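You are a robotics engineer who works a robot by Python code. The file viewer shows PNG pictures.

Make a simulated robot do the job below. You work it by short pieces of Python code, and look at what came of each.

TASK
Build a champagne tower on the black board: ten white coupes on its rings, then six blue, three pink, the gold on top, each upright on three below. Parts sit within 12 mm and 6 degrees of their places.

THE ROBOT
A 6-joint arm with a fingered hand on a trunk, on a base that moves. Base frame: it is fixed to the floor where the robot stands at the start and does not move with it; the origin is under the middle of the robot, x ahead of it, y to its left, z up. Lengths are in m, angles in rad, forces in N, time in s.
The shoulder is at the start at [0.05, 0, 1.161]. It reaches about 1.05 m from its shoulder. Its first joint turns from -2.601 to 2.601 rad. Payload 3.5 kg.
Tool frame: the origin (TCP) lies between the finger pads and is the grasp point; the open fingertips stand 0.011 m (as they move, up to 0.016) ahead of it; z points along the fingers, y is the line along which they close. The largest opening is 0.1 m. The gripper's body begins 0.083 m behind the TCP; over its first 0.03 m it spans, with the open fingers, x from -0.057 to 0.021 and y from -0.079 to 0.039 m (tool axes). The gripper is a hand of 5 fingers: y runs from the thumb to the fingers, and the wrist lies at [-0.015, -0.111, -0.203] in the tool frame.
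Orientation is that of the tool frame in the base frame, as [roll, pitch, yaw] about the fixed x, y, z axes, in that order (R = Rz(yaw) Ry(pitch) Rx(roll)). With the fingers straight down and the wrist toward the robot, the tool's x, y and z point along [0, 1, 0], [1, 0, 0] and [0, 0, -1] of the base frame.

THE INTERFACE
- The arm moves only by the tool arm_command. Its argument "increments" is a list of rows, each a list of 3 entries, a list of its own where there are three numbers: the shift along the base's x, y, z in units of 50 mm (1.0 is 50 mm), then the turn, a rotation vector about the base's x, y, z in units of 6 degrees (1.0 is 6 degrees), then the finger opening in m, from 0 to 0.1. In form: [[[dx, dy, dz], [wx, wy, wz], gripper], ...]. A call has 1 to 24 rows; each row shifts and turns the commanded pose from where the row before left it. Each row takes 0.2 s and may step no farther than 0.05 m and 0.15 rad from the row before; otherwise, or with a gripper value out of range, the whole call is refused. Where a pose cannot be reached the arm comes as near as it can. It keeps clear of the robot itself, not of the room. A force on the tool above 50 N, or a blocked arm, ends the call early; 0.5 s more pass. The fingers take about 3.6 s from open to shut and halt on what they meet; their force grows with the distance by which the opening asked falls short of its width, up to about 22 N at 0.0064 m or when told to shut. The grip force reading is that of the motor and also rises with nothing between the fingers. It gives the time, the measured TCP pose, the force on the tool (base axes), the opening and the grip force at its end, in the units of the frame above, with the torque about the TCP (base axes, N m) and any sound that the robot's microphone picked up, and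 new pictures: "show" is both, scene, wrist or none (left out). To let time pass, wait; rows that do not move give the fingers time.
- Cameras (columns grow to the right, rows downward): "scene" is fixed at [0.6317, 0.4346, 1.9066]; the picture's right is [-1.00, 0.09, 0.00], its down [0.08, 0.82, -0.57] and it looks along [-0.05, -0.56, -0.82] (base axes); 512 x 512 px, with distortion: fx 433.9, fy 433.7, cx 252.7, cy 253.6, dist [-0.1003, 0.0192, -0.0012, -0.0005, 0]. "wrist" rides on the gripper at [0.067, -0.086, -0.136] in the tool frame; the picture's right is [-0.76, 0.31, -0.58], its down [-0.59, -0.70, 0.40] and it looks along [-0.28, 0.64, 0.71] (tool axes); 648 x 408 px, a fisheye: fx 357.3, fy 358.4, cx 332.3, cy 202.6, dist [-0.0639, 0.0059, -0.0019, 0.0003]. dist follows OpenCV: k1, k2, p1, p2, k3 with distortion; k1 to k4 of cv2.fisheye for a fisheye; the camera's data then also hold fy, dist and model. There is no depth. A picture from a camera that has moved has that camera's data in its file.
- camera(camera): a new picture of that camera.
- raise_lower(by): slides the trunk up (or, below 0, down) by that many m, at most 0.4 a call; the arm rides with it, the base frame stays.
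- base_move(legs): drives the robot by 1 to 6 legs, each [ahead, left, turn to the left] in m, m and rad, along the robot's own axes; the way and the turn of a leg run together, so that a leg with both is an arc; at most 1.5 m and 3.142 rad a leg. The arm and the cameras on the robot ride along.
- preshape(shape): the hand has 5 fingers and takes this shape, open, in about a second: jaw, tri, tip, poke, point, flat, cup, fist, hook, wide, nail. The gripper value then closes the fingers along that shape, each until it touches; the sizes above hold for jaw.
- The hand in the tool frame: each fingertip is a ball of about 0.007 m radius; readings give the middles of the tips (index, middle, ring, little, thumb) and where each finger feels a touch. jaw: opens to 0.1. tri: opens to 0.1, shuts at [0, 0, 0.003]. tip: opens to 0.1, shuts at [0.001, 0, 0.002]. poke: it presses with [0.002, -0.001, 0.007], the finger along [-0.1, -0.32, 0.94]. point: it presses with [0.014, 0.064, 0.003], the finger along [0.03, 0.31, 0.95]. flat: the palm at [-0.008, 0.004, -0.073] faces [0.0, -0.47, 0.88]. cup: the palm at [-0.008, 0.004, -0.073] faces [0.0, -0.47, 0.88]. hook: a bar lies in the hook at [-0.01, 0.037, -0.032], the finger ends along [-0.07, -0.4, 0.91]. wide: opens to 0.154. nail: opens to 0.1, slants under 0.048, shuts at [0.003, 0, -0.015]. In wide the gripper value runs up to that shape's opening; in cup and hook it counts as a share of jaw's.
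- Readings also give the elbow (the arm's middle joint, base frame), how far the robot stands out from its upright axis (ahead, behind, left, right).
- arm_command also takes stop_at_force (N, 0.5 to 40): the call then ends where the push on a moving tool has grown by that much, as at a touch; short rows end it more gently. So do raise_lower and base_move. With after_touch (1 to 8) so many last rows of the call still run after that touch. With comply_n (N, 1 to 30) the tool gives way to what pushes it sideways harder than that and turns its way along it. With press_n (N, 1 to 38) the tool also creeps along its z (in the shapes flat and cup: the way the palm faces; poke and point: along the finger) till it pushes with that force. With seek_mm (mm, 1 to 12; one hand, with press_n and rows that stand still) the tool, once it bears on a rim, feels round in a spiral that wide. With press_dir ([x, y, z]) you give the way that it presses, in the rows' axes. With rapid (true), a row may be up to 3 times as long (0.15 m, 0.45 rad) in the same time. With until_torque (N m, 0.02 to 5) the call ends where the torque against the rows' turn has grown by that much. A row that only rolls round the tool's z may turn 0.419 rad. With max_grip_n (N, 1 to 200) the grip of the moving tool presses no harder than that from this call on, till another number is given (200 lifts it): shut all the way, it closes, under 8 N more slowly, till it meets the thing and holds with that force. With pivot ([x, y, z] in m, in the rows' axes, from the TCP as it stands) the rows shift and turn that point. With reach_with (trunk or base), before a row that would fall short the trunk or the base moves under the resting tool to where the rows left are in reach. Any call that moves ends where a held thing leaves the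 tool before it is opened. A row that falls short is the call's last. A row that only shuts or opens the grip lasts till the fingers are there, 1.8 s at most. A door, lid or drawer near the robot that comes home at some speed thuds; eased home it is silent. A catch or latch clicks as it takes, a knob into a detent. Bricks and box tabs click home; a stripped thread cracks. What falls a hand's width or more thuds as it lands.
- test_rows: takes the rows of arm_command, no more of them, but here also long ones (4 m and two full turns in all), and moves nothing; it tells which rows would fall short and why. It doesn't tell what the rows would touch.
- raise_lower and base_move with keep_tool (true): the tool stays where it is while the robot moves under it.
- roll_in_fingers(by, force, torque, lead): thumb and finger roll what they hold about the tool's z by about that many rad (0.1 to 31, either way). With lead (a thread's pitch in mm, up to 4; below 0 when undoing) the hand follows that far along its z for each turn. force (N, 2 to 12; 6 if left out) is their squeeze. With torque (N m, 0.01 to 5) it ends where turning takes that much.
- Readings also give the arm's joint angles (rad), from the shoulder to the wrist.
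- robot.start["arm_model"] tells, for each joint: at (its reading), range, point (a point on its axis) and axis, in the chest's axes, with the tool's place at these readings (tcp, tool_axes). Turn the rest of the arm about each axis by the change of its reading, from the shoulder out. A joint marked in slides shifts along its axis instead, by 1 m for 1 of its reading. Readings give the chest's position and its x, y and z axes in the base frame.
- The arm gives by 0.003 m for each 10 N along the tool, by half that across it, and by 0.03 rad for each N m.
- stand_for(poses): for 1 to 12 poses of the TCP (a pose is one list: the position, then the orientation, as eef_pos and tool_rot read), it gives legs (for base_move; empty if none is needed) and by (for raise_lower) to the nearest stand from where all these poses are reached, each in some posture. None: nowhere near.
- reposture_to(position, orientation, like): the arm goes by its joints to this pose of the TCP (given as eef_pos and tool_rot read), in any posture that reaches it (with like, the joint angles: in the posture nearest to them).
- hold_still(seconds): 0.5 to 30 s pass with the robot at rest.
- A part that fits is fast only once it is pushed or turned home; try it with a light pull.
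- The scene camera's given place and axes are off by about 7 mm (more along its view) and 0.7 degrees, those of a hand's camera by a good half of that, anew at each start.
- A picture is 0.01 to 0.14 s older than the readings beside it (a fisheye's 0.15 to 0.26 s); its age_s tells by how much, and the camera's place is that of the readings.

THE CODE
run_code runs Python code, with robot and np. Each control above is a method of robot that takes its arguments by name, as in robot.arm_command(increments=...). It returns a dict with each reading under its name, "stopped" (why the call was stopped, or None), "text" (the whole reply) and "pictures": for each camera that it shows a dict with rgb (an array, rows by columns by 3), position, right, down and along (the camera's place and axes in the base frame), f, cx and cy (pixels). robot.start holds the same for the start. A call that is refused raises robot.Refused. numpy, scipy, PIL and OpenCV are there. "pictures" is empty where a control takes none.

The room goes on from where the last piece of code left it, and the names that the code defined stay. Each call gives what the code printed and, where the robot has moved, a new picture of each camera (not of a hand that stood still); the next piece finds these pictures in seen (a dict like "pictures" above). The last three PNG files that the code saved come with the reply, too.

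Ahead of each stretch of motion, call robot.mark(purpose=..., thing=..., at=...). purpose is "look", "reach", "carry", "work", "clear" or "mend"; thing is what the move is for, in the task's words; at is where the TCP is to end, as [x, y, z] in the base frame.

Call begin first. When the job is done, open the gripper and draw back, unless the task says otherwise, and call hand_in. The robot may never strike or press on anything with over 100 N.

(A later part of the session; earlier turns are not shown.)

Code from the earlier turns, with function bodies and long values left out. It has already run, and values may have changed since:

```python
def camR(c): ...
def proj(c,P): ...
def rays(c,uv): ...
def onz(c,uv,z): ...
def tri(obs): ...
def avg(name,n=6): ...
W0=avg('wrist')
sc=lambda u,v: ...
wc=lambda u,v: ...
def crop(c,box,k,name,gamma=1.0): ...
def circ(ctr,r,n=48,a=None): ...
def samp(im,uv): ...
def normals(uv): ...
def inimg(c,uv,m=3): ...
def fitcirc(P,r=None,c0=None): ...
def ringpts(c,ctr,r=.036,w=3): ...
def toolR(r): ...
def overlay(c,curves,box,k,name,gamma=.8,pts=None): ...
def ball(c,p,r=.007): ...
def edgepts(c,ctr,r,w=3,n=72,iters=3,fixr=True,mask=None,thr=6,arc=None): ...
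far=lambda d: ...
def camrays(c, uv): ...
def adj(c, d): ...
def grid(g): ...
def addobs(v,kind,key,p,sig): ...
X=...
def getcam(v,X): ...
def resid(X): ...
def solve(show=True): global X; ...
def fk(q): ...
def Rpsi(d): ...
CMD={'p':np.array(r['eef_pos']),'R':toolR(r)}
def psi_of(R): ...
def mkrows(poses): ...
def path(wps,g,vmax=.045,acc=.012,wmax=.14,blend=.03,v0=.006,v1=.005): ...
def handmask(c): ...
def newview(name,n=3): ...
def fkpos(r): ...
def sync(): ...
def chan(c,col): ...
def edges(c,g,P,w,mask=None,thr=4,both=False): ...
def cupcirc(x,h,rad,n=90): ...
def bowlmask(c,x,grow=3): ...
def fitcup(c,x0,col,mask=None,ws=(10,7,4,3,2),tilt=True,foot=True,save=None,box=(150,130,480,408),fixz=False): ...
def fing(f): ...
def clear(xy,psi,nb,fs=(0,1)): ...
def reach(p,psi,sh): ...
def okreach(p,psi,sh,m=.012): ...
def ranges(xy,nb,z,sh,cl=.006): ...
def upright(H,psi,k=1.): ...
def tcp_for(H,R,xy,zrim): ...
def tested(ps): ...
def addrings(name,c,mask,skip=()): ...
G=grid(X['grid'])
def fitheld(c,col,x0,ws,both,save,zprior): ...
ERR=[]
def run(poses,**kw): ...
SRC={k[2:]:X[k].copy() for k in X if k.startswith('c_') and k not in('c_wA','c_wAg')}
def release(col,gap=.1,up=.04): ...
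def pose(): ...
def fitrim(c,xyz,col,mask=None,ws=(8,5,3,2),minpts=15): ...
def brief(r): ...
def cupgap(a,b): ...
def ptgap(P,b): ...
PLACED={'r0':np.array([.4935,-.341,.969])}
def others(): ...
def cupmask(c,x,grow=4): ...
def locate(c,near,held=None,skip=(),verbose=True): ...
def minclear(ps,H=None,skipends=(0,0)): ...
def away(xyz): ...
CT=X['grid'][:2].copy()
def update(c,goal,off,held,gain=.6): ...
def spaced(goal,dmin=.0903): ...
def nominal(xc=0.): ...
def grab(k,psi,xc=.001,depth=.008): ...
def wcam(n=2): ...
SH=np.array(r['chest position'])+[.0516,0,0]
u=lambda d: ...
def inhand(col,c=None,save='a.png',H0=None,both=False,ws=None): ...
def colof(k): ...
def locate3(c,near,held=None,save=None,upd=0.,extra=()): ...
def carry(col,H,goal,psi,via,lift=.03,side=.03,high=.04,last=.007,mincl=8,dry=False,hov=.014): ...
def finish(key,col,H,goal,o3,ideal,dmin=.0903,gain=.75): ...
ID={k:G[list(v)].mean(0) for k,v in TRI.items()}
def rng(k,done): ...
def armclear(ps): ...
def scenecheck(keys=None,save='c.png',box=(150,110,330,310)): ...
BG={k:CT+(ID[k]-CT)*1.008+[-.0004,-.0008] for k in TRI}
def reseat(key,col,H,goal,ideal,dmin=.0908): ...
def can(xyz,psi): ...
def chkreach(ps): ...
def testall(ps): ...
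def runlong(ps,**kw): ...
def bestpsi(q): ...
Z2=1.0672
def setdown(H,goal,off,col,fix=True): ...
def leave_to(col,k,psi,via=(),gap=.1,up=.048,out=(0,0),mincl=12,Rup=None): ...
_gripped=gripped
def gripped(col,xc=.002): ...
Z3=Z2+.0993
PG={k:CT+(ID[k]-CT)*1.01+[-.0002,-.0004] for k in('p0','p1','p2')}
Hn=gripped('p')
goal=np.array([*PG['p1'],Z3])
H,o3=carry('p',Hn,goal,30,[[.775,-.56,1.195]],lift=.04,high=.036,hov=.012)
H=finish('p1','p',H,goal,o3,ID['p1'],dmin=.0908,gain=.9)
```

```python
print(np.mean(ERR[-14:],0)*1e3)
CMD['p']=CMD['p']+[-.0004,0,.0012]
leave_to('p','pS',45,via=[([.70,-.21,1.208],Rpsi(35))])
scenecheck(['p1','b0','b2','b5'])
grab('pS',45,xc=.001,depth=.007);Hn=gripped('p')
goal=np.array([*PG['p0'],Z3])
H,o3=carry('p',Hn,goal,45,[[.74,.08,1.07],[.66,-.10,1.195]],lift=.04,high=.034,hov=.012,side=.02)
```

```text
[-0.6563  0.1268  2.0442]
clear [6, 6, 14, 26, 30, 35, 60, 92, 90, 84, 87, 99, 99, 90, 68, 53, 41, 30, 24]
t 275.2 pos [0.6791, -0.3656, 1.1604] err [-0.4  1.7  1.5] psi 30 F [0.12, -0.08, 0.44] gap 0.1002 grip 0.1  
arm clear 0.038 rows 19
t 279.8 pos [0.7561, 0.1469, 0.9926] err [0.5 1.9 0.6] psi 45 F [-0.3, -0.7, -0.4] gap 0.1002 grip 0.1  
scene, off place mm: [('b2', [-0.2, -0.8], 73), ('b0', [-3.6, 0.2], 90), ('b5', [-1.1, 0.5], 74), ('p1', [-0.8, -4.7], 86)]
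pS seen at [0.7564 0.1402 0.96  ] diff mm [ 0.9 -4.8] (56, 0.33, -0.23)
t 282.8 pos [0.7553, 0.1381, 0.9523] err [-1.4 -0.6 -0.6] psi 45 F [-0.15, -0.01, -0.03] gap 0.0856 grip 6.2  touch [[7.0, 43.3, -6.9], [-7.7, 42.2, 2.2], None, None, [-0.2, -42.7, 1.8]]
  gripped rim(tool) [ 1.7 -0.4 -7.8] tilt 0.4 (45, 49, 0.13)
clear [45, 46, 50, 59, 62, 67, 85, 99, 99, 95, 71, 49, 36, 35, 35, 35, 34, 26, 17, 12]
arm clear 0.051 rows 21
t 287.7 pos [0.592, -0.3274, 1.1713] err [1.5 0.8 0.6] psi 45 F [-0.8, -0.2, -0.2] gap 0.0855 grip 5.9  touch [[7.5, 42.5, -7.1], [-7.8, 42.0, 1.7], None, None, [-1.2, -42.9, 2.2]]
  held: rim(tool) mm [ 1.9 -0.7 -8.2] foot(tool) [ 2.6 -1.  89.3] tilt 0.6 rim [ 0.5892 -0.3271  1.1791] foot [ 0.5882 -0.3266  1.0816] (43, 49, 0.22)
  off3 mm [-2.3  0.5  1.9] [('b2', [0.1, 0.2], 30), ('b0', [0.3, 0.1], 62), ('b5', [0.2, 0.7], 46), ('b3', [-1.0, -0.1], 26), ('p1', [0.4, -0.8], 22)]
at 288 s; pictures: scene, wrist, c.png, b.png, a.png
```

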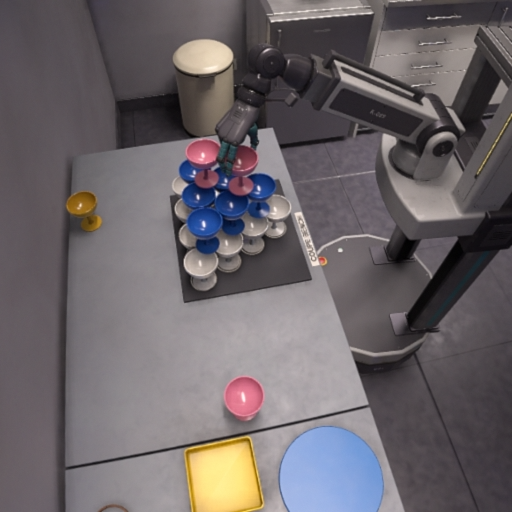

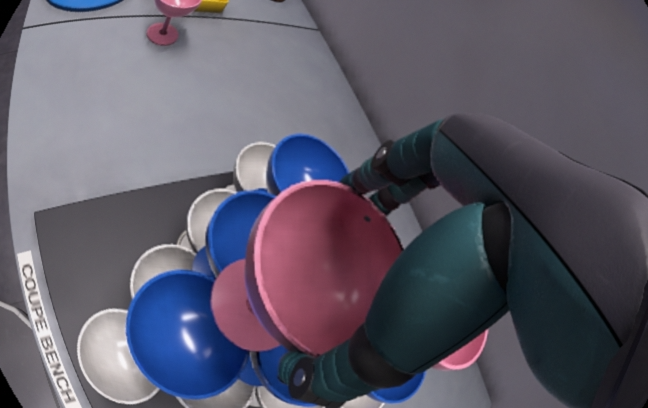

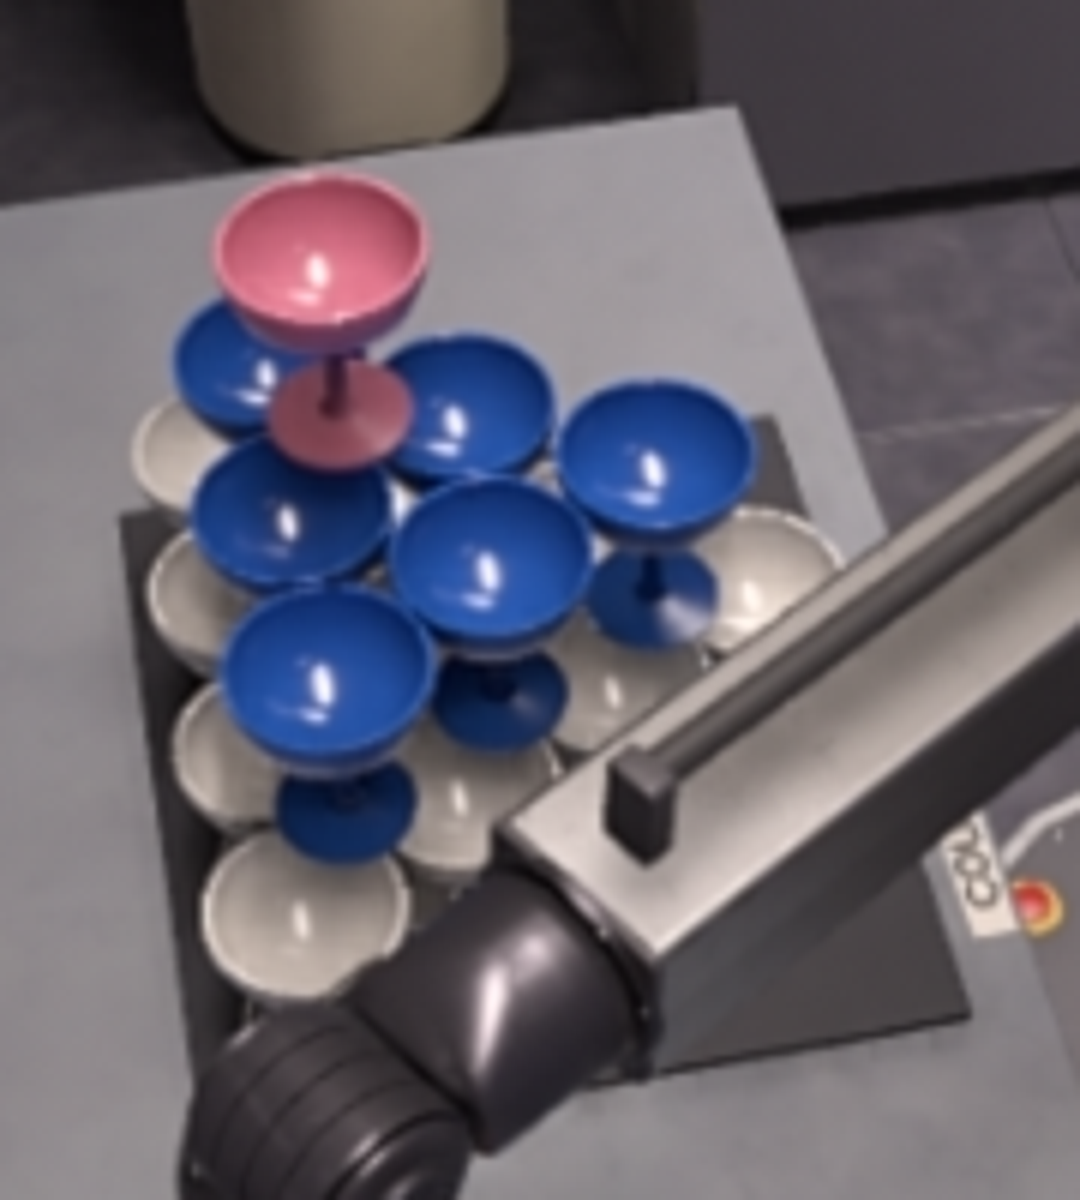

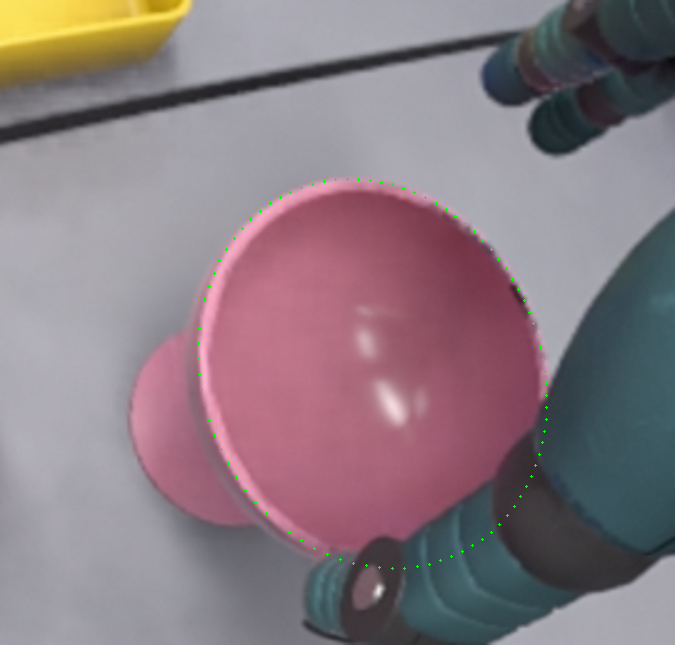

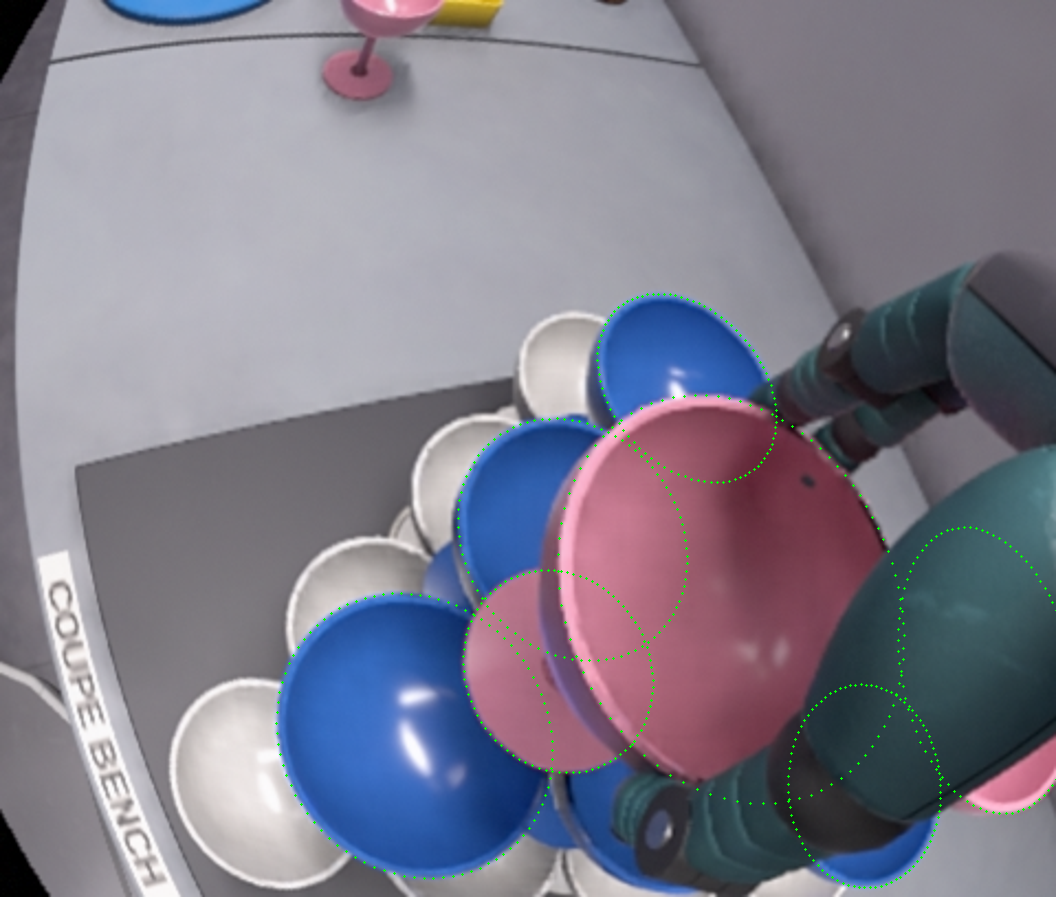

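```python
H=finish('p0','p',H,goal,o3,ID['p0'],dmin=.0908)
```

```text
goal shift mm [0. 0. 0.]
t 289.6 pos [0.5941, -0.3309, 1.1609] err [-1.6  0.5  2.2] psi 45 F [-0.1, 0.14, 2.05] gap 0.0847 grip 5.8  touch [[6.3, 42.8, -7.1], [-8.5, 41.8, 1.9], None, None, [-0.9, -43.0, 2.4]]
  extra steps 0
  held: rim(tool) mm [ 1.9 -0.6 -8.3] foot(tool) [ 2.3 -0.8 89.2] tilt 0.4 rim [ 0.5934 -0.3303  1.1678] foot [ 0.5928 -0.33    1.0703] (42, 49, 0.23)
  off3 mm [-1.8 -0.3  1.2] [('b2', [0.2, 0.3], 34), ('b0', [0.4, 0.0], 62), ('b5', [0.1, 0.4], 48), ('b3', [-1.1, 0.1], 28), ('p1', [0.3, -0.7], 24)]
p0 down True off place mm [-1.1 -0. ] rim z 1.1666 neighbours [('b1', 52.4), ('b2', 51.8), ('b0', 52.5), ('p1', 91.7)]
at 290 s; pictures: scene, wrist, a.png
```

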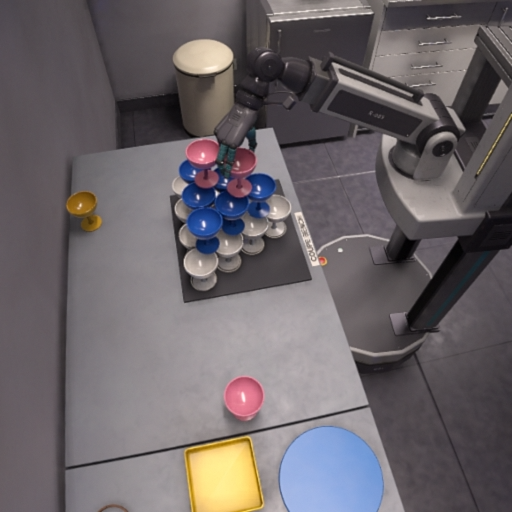

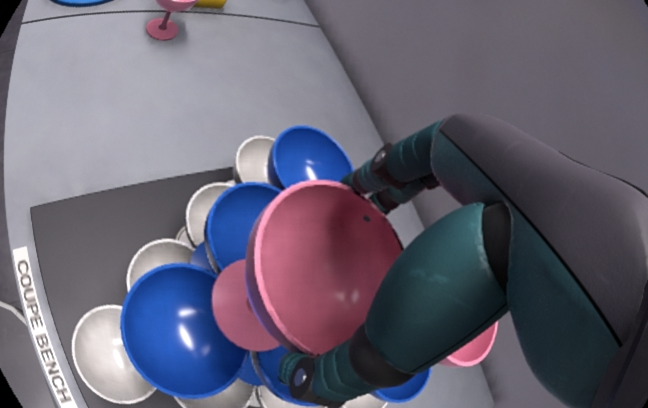

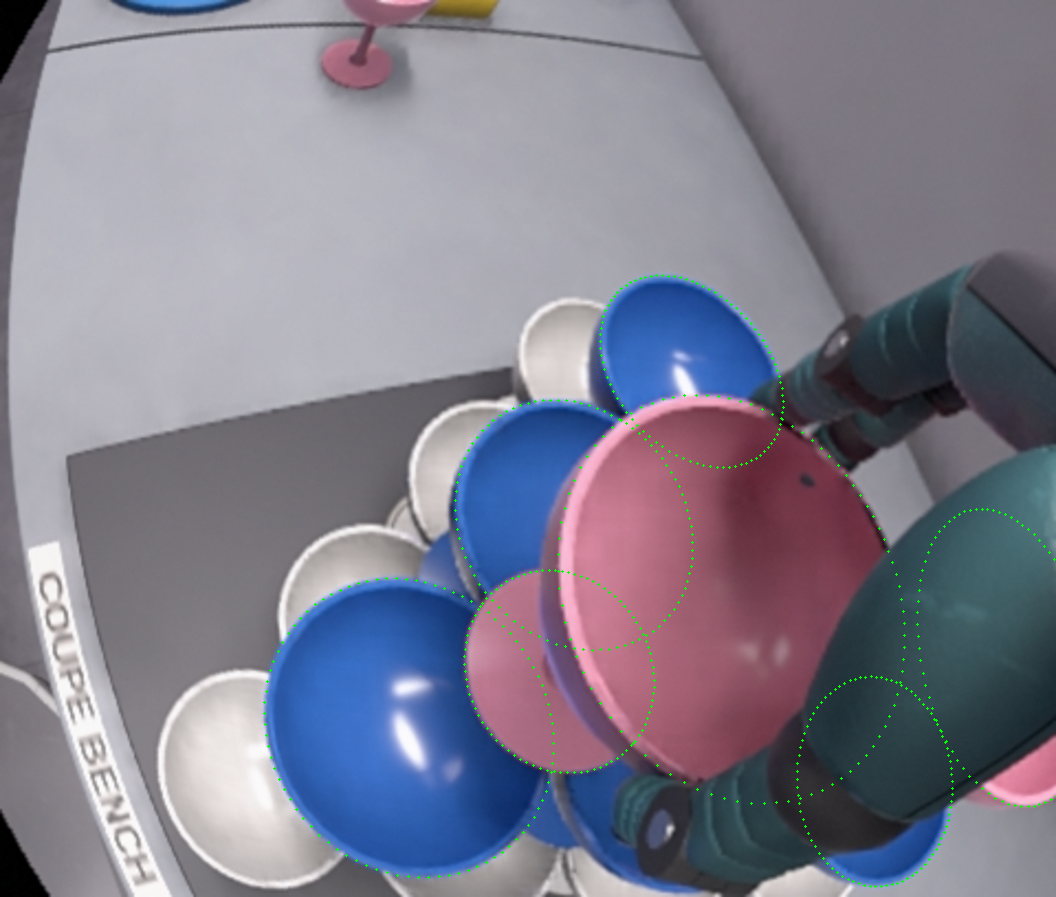

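```python
SRC['pR']=SRC['pR']+[.001,-.003]
leave_to('p','pR',0,via=[([.612,-.19,1.208],Rpsi(32))])
scenecheck(['p1','p0','b0','b2','b5'])
grab('pR',0,xc=.001,depth=.007);Hn=gripped('p')
goal=np.array([*PG['p2'],Z3]);print([(p,round(float(clear(goal[:2]-(Rpsi(p)@Hn['rim'])[:2],p,[PLACED[k][:2] for k in('p0','p1')]))*1e3,1)) for p in range(-30,-6,4)])
H,o3=carry('p',Hn,goal,-19,[[.64,.10,1.06],[.672,-.09,1.195]],lift=.04,high=.034,hov=.012)
```

```text
clear [3, 4, 14, 25, 29, 33, 58, 93, 99, 99, 99, 99, 99, 98, 73, 55, 41, 29, 24]
t 291.1 pos [0.5952, -0.3308, 1.1595] err [-0.5  0.6  0.8] psi 45 F [0.11, 0.2, 1.02] gap 0.0997 grip 0.0  
arm clear 0.038 rows 19
t 295.9 pos [0.6295, 0.1752, 0.9925] err [0.1 1.9 0.5] psi 0 F [-0.3, -0.4, -0.2] gap 0.1001 grip 0.0  
scene, off place mm: [('b2', [-0.1, 0.9], 53), ('b0', [-3.7, 0.7], 58), ('b5', [-1.1, 0.9], 73), ('p1', [-0.5, -5.0], 87), ('p0', [-2.9, -1.5], 81)]
pR seen at [0.63   0.1759 0.96  ] diff mm [0.6 2.7] (53, 0.66, -0.66)
t 298.9 pos [0.6275, 0.1759, 0.9527] err [-2.2  1.6 -0.2] psi 0 F [0.05, 0.16, -0.06] gap 0.0848 grip 5.9  touch [[8.2, 42.1, -6.9], [-6.7, 43.3, 1.6], None, None, [1.0, -43.3, 3.0]]
  gripped rim(tool) [ 1.6 -0.2 -8.1] tilt 0.5 (45, 49, 0.13)
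[(-30, 13.4), (-26, 17.0), (-22, 20.6), (-18, 20.3), (-14, 16.3), (-10, 12.1)]
clear [99, 99, 99, 99, 99, 99, 99, 99, 99, 99, 91, 64, 38, 35, 35, 32, 24, 16, 12]
arm clear 0.052 rows 20
t 303.1 pos [0.6725, -0.2701, 1.1706] err [1.2 1.6 0.2] psi -19 F [0.1, 0.3, -0.4] gap 0.084 grip 6.0  touch [[8.3, 42.2, -6.6], [-6.8, 42.5, 2.1], None, None, [0.7, -44.1, 2.5]]
  held: rim(tool) mm [ 1.4 -0.9 -8.4] foot(tool) [-0.4 -0.8 89.1] tilt 0.9 rim [ 0.6713 -0.2695  1.1789] foot [ 0.671  -0.271   1.0814] (46, 48, 0.14)
  off3 mm [-0.9 -0.9  1.2] [('b5', [0.0, 0.0], 61)]
at 303 s; pictures: scene, wrist, c.png, b.png, a.png
```

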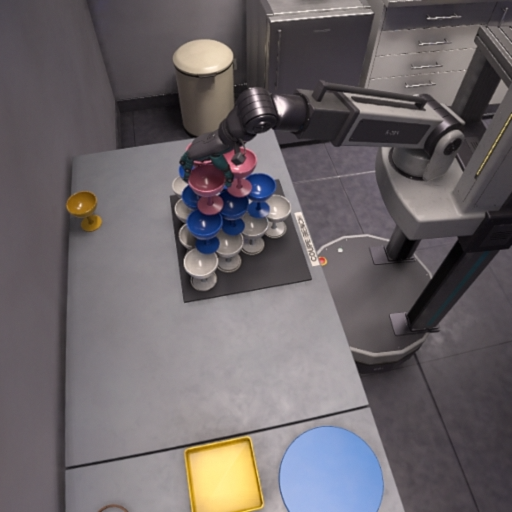

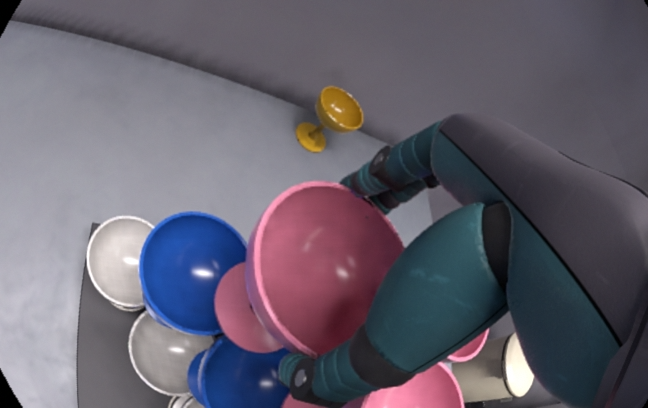

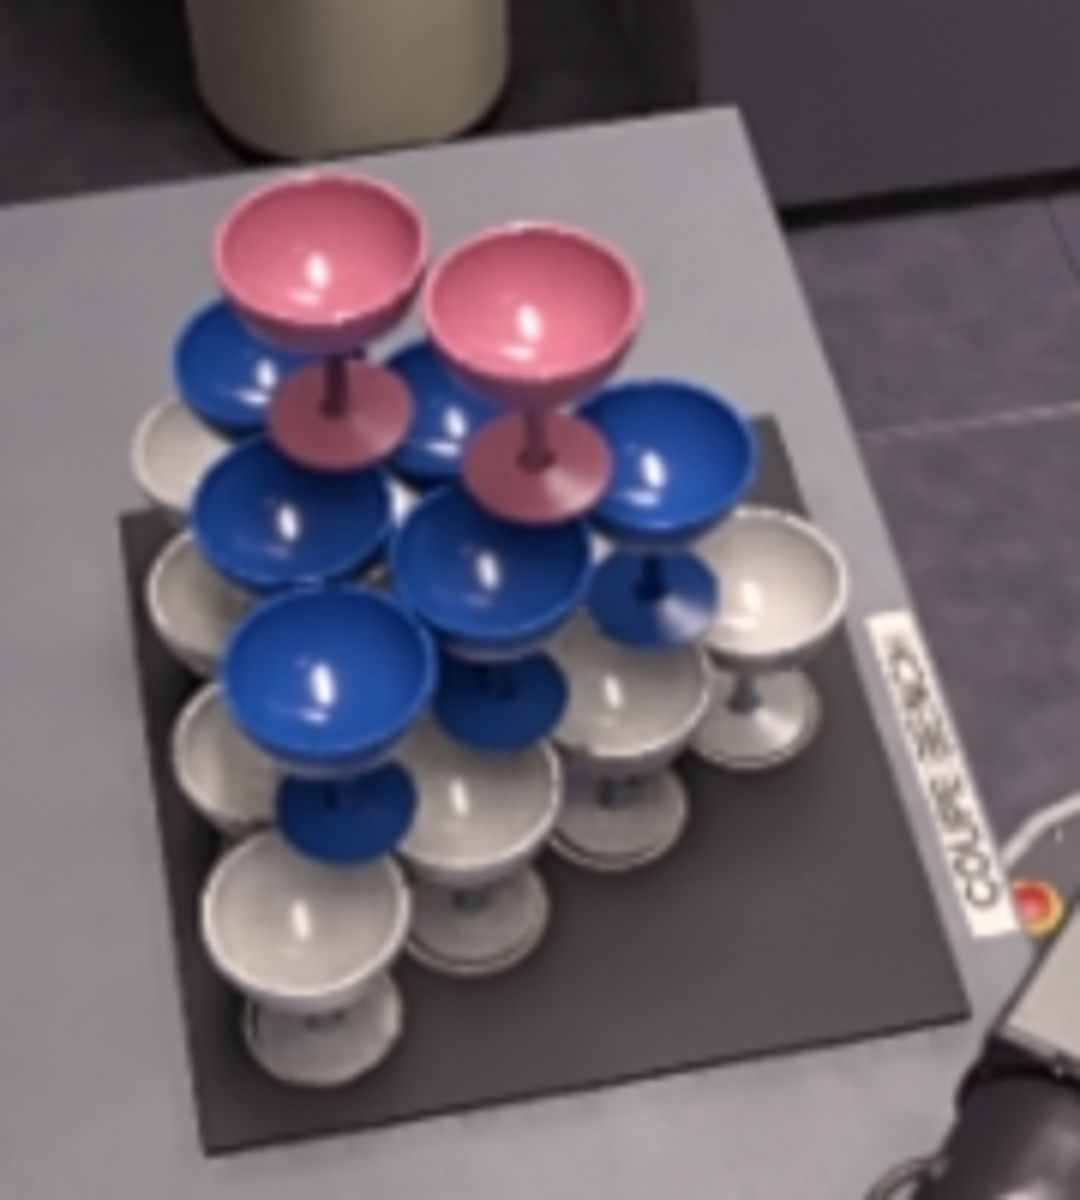

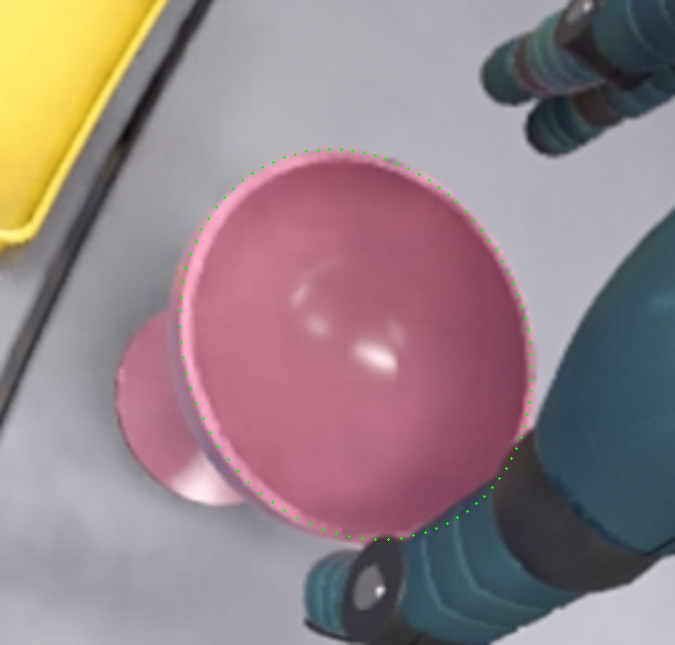

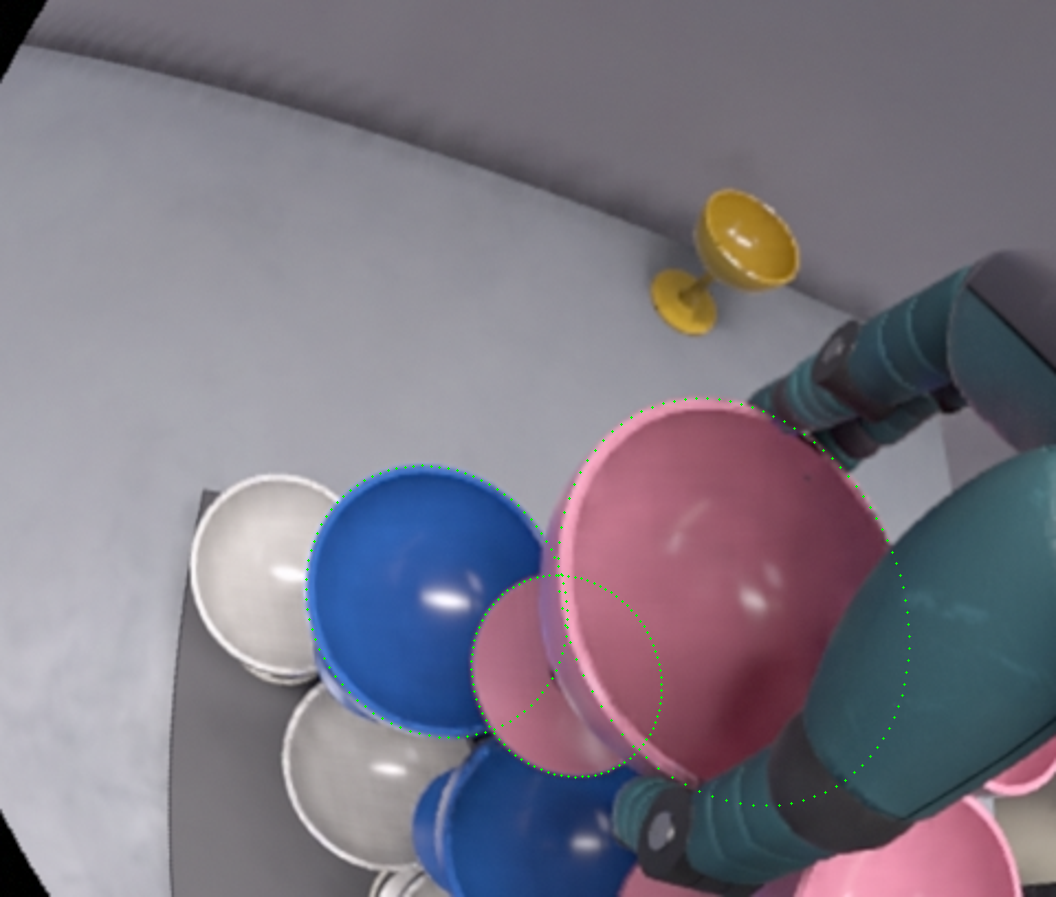

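```python
H=finish('p2','p',H,goal,o3,ID['p2'],dmin=.0908)
SH2=SH.copy();gp=np.array([*SRC['g'],.953])
for bx,by in((.10,-.58),(.115,-.60),(.125,-.63),(.135,-.66),(.15,-.70)):
    for psi in(15,25,35):
        SH=np.array([bx+.0516,by,1.161]);print((bx,by),psi,np.round(reach(gp,psi,SH),3),'arm clear %.3f'%armclear([(gp+[0,0,0],Rpsi(psi),0)]),'top',np.round(reach([*G[4],1.258],psi,SH),3),'edge x %.3f'%(.4364+(by+.7974)*(-.108)),end=' ')
        w=gp+Rpsi(psi)@[-.0148,-.111,-.203];P=SH+np.linspace(0,1,60)[:,None]*(w-SH);print('axis gap',round(min(ptgap(P,b).min() for b in PLACED.values()),3))
SH=SH2
S=adj(avg('scene'),X['dS']);crop(S,(250,60,512,400),4,'b.png',.7)
crop(W0,(120,220,360,408),6,'c.png',.6)
```

```text
goal shift mm [0. 0. 0.]
t 305.0 pos [0.6675, -0.2782, 1.1613] err [-0.5  1.   2.9] psi -19 F [-0.15, -0.27, 1.97] gap 0.0839 grip 6.0  touch [[7.8, 41.2, -7.8], [-6.8, 43.1, 0.7], None, None, [0.7, -44.4, 2.0]]
  extra steps 0
  held: rim(tool) mm [ 1.5 -0.9 -9.1] foot(tool) [ 0.3 -1.2 88.4] tilt 0.5 rim [ 0.6674 -0.2773  1.1685] foot [ 0.6676 -0.2765  1.071 ] (45, 48, 0.17)
  off3 mm [-0.2  0.5  1.5] [('b5', [0.0, -0.0], 64)]
p2 down True off place mm [-1. -1.] rim z 1.1670 neighbours [('b2', 50.3), ('b4', 52.8), ('b5', 53.7), ('p1', 92.2), ('p0', 89.5)]
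(0.1, -0.58) 15 [ 0.805 53.044] arm clear 0.026 top [ 0.538 87.798] edge x 0.413 axis gap 0.087
(0.1, -0.58) 25 [ 0.812 54.797] arm clear 0.033 top [ 0.538 87.01 ] edge x 0.413 axis gap 0.099
(0.1, -0.58) 35 [ 0.822 57.982] arm clear 0.033 top [ 0.542 87.324] edge x 0.413 axis gap 0.11
(0.115, -0.6) 15 [ 0.794 52.922] arm clear 0.033 top [ 0.536 88.386] edge x 0.415 axis gap 0.094
(0.115, -0.6) 25 [ 0.8   54.458] arm clear 0.033 top [ 0.535 87.323] edge x 0.415 axis gap 0.106
(0.115, -0.6) 35 [ 0.809 57.468] arm clear 0.033 top [ 0.538 87.355] edge x 0.415 axis gap 0.116
(0.125, -0.63) 15 [ 0.79 52.81] arm clear 0.033 top [ 0.543 88.527] edge x 0.418 axis gap 0.103
(0.125, -0.63) 25 [ 0.795 54.025] arm clear 0.033 top [ 0.541 87.121] edge x 0.418 axis gap 0.114
(0.125, -0.63) 35 [ 0.804 56.765] arm clear 0.033 top [ 0.542 86.805] edge x 0.418 axis gap 0.122
(0.135, -0.66) 15 [ 0.787 52.767] arm clear 0.033 top [ 0.551 88.668] edge x 0.422 axis gap 0.111
(0.135, -0.66) 25 [ 0.792 53.651] arm clear 0.033 top [ 0.548 86.933] edge x 0.422 axis gap 0.12
(0.135, -0.66) 35 [ 0.8   56.107] arm clear 0.033 top [ 0.549 86.277] edge x 0.422 axis gap 0.129
(0.15, -0.7) 15 [ 0.784 52.818] arm clear 0.033 top [ 0.564 88.951] edge x 0.426 axis gap 0.119
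(0.15, -0.7) 25 [ 0.787 53.245] arm clear 0.033 top [ 0.56  86.794] edge x 0.426 axis gap 0.128
(0.15, -0.7) 35 [ 0.795 55.297] arm clear 0.033 top [ 0.559 85.688] edge x 0.426 axis gap 0.138
at 305 s; pictures: scene, wrist, a.png, b.png, c.png
```

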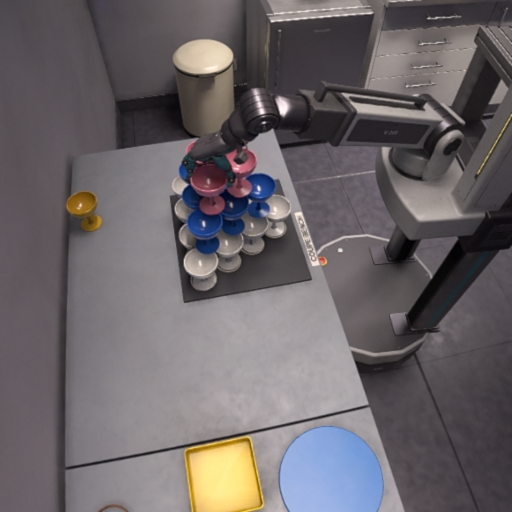

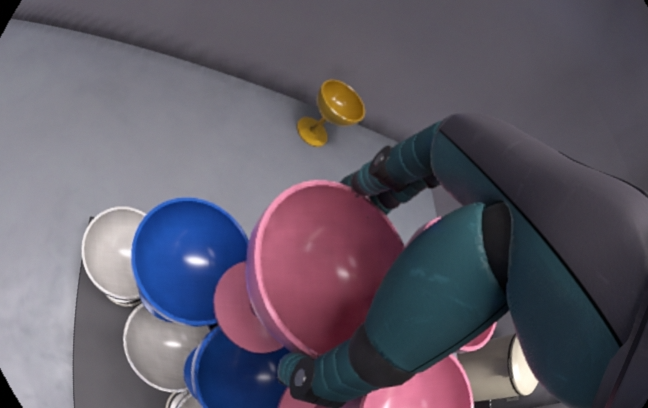

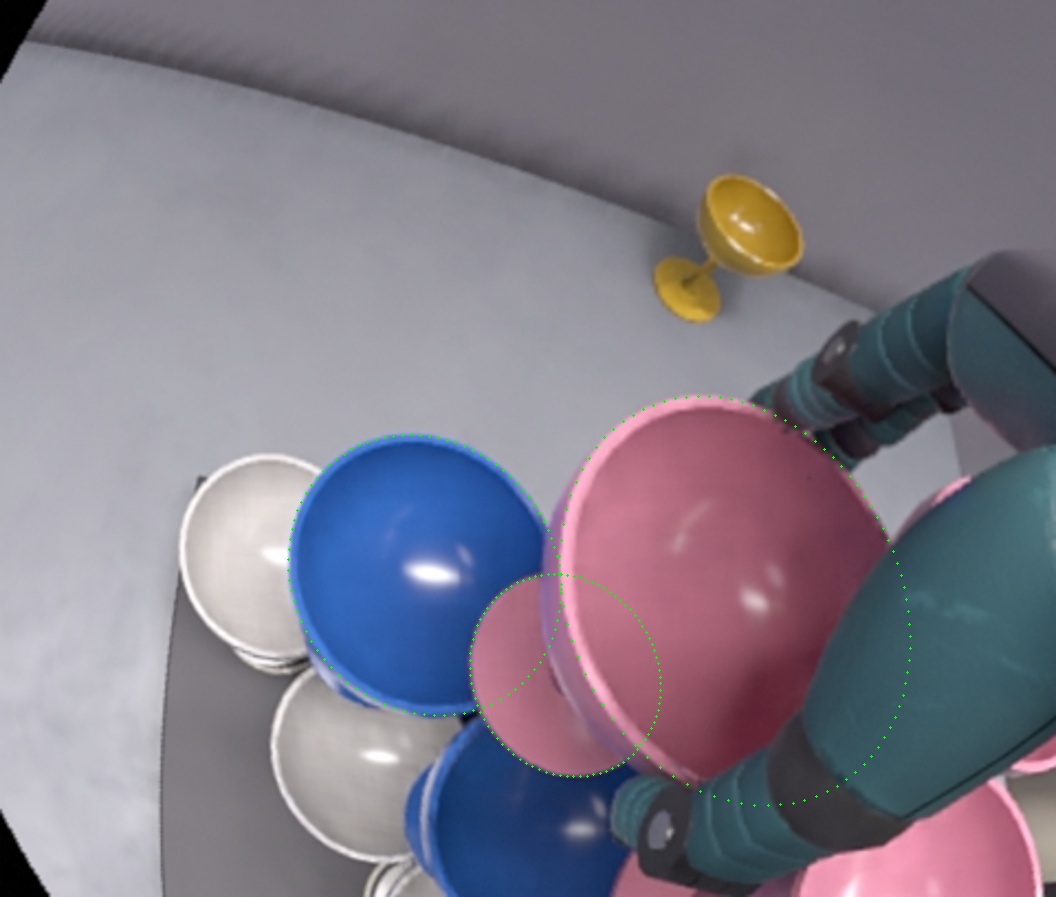

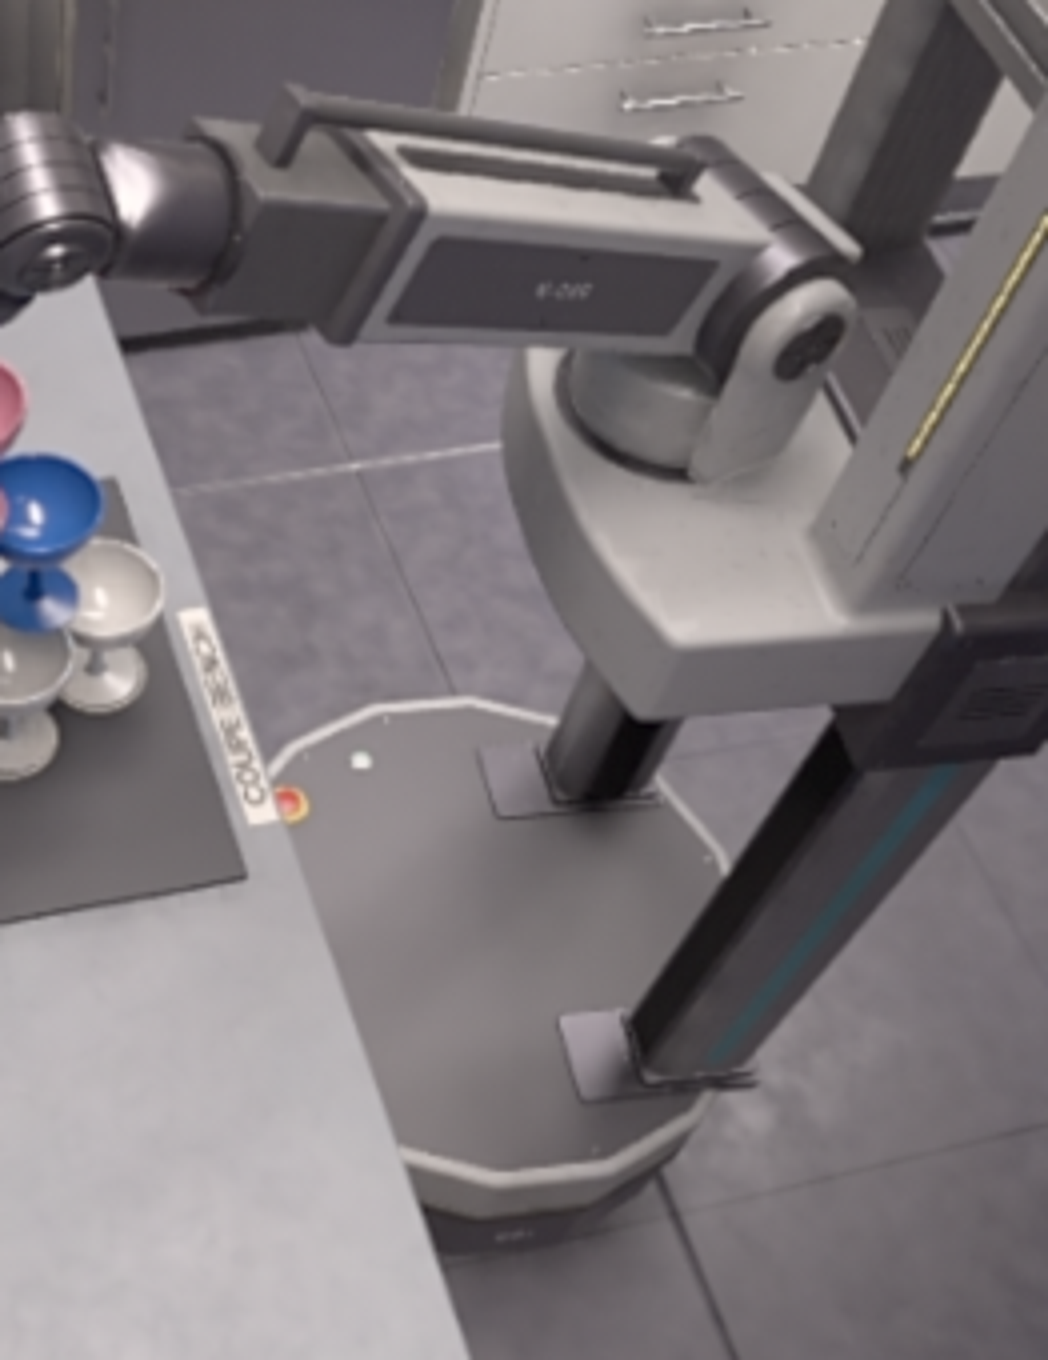

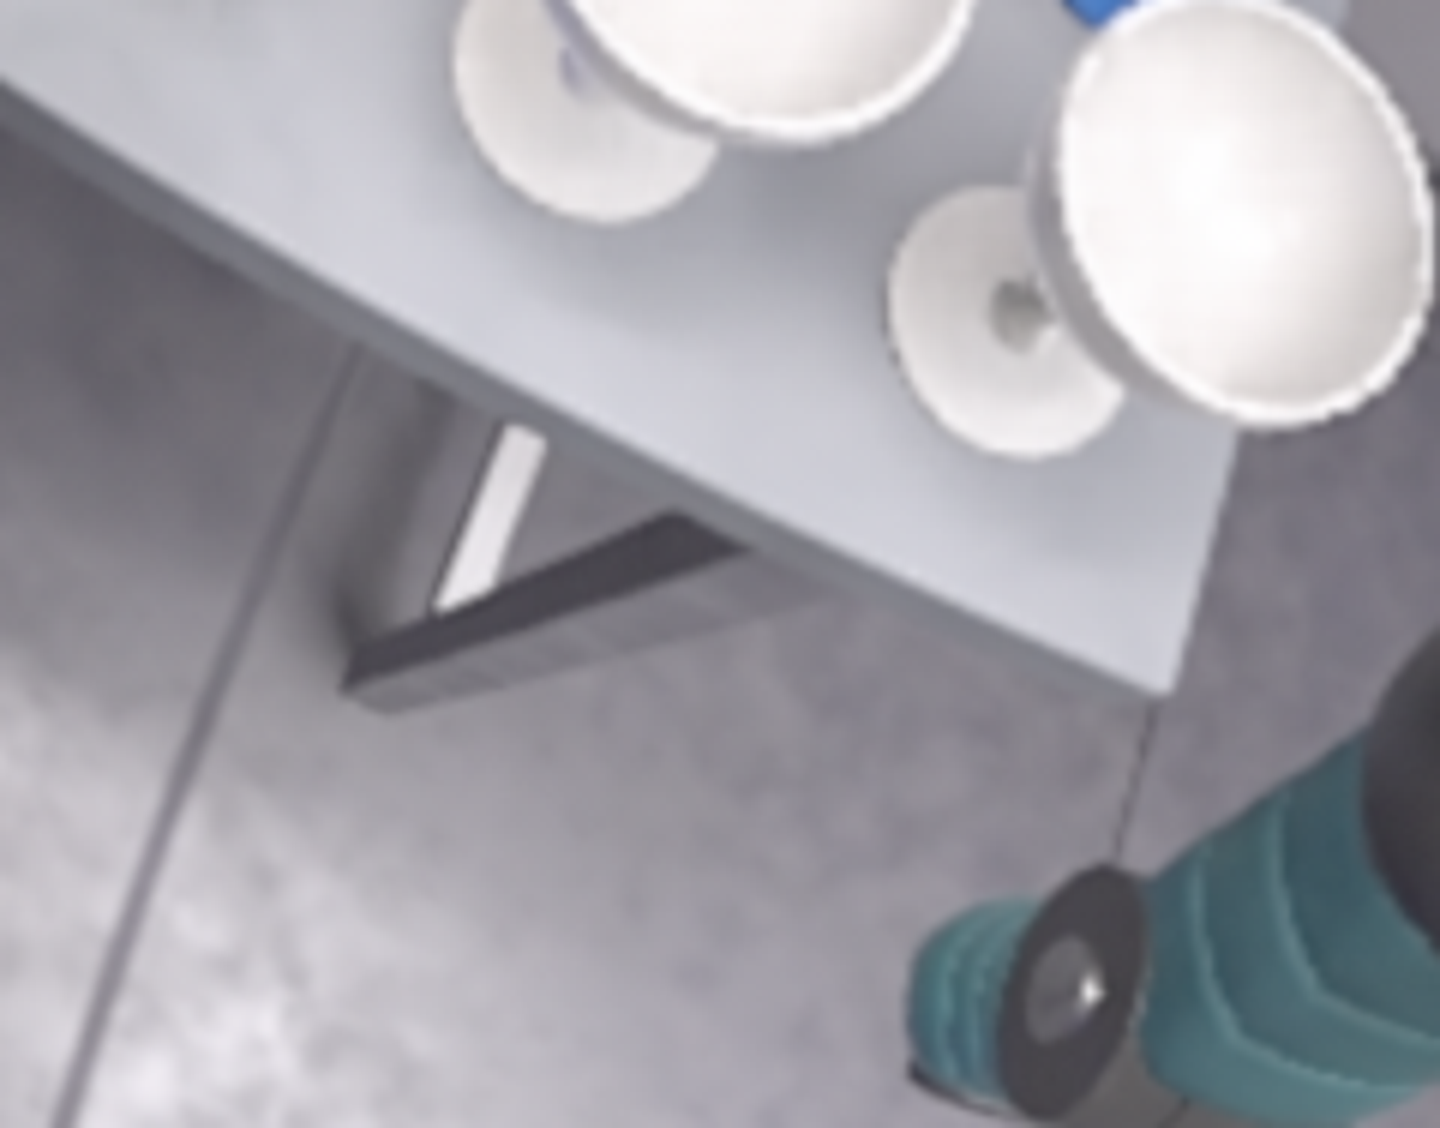

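```python
Wn=wcam(6)
nW=u(np.degrees(X['grid'][2]));tW=np.array([-nW[1],nW[0]])
def wall(d,z,t0=-.35,t1=.7): return np.c_[SRC['g']+d*nW+np.linspace(t0,t1,70)[:,None]*tW,np.full(70,z)]
overlay(Wn,[wall(.06,.861),wall(.08,.861),wall(.10,.861),circ([*SRC['g'],.8625],.032,30)],(100,0,460,240),4,'a.png',.9)
c1=getcam('W1',X);overlay(c1,[wall(.06,.861),wall(.08,.861),wall(.06,0,-1.6,0),wall(.08,0,-1.6,0),wall(.10,0,-1.6,0)],(200,0,480,260),5,'b.png',.6)
overlay(getcam('S',X),[wall(.06,.861),wall(.08,.861),wall(.06,0,-1.8,-1),wall(.10,0,-1.8,-1)],(30,60,190,280),6,'c.png',.7)
# brightness across the wall line
for cam,ts in((Wn,np.linspace(.12,.4,40)),(getcam('W0',X),np.linspace(-.29,-.2,20)),(getcam('S',X),np.linspace(.1,.5,40))):
    im=np.asarray(cam['rgb'],float);o=[]
    for d in np.arange(.04,.12,.005):
        v=samp(im,proj(cam,np.c_[SRC['g']+d*nW+ts[:,None]*tW,np.full(len(ts),.861)])).mean(0);o.append((round(d*1e3),int(v.mean()),round(float(v[1]-v[0]),1)))
    print(o)
```

```text
[(40, 123, -0.8), (45, 120, -0.7), (50, 117, -0.7), (55, 113, -0.7), (60, 111, -0.7), (65, 109, -0.8), (70, 84, -1.8), (75, 60, -3.1), (80, 63, -3.6), (85, 67, -3.8), (90, 73, -4.0), (95, 78, -4.2), (100, 82, -4.4), (105, 85, -4.6), (110, 88, -4.7), (115, 90, -4.8)]
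[(40, 106, -0.0), (45, 105, -0.2), (50, 104, -0.4), (55, 103, -0.7), (60, 100, -1.1), (65, 93, -1.8), (70, 85, -2.5), (75, 81, -3.1), (80, 81, -3.5), (85, 82, -3.6), (90, 83, -3.7), (95, 85, -3.7), (100, 85, -3.7), (105, 85, -3.8), (110, 86, -3.8), (115, 86, -3.9)]
[(40, 114, -4.7), (45, 111, -4.6), (50, 108, -4.6), (55, 105, -4.5), (60, 101, -4.4), (65, 97, -4.2), (70, 61, -4.6), (75, 54, -5.2), (80, 59, -5.7), (85, 68, -6.4), (90, 80, -7.2), (95, 89, -8.0), (100, 93, -8.2), (105, 95, -8.4), (110, 95, -8.4), (115, 95, -8.4)]
at 305 s; pictures: a.png, b.png, c.png
```

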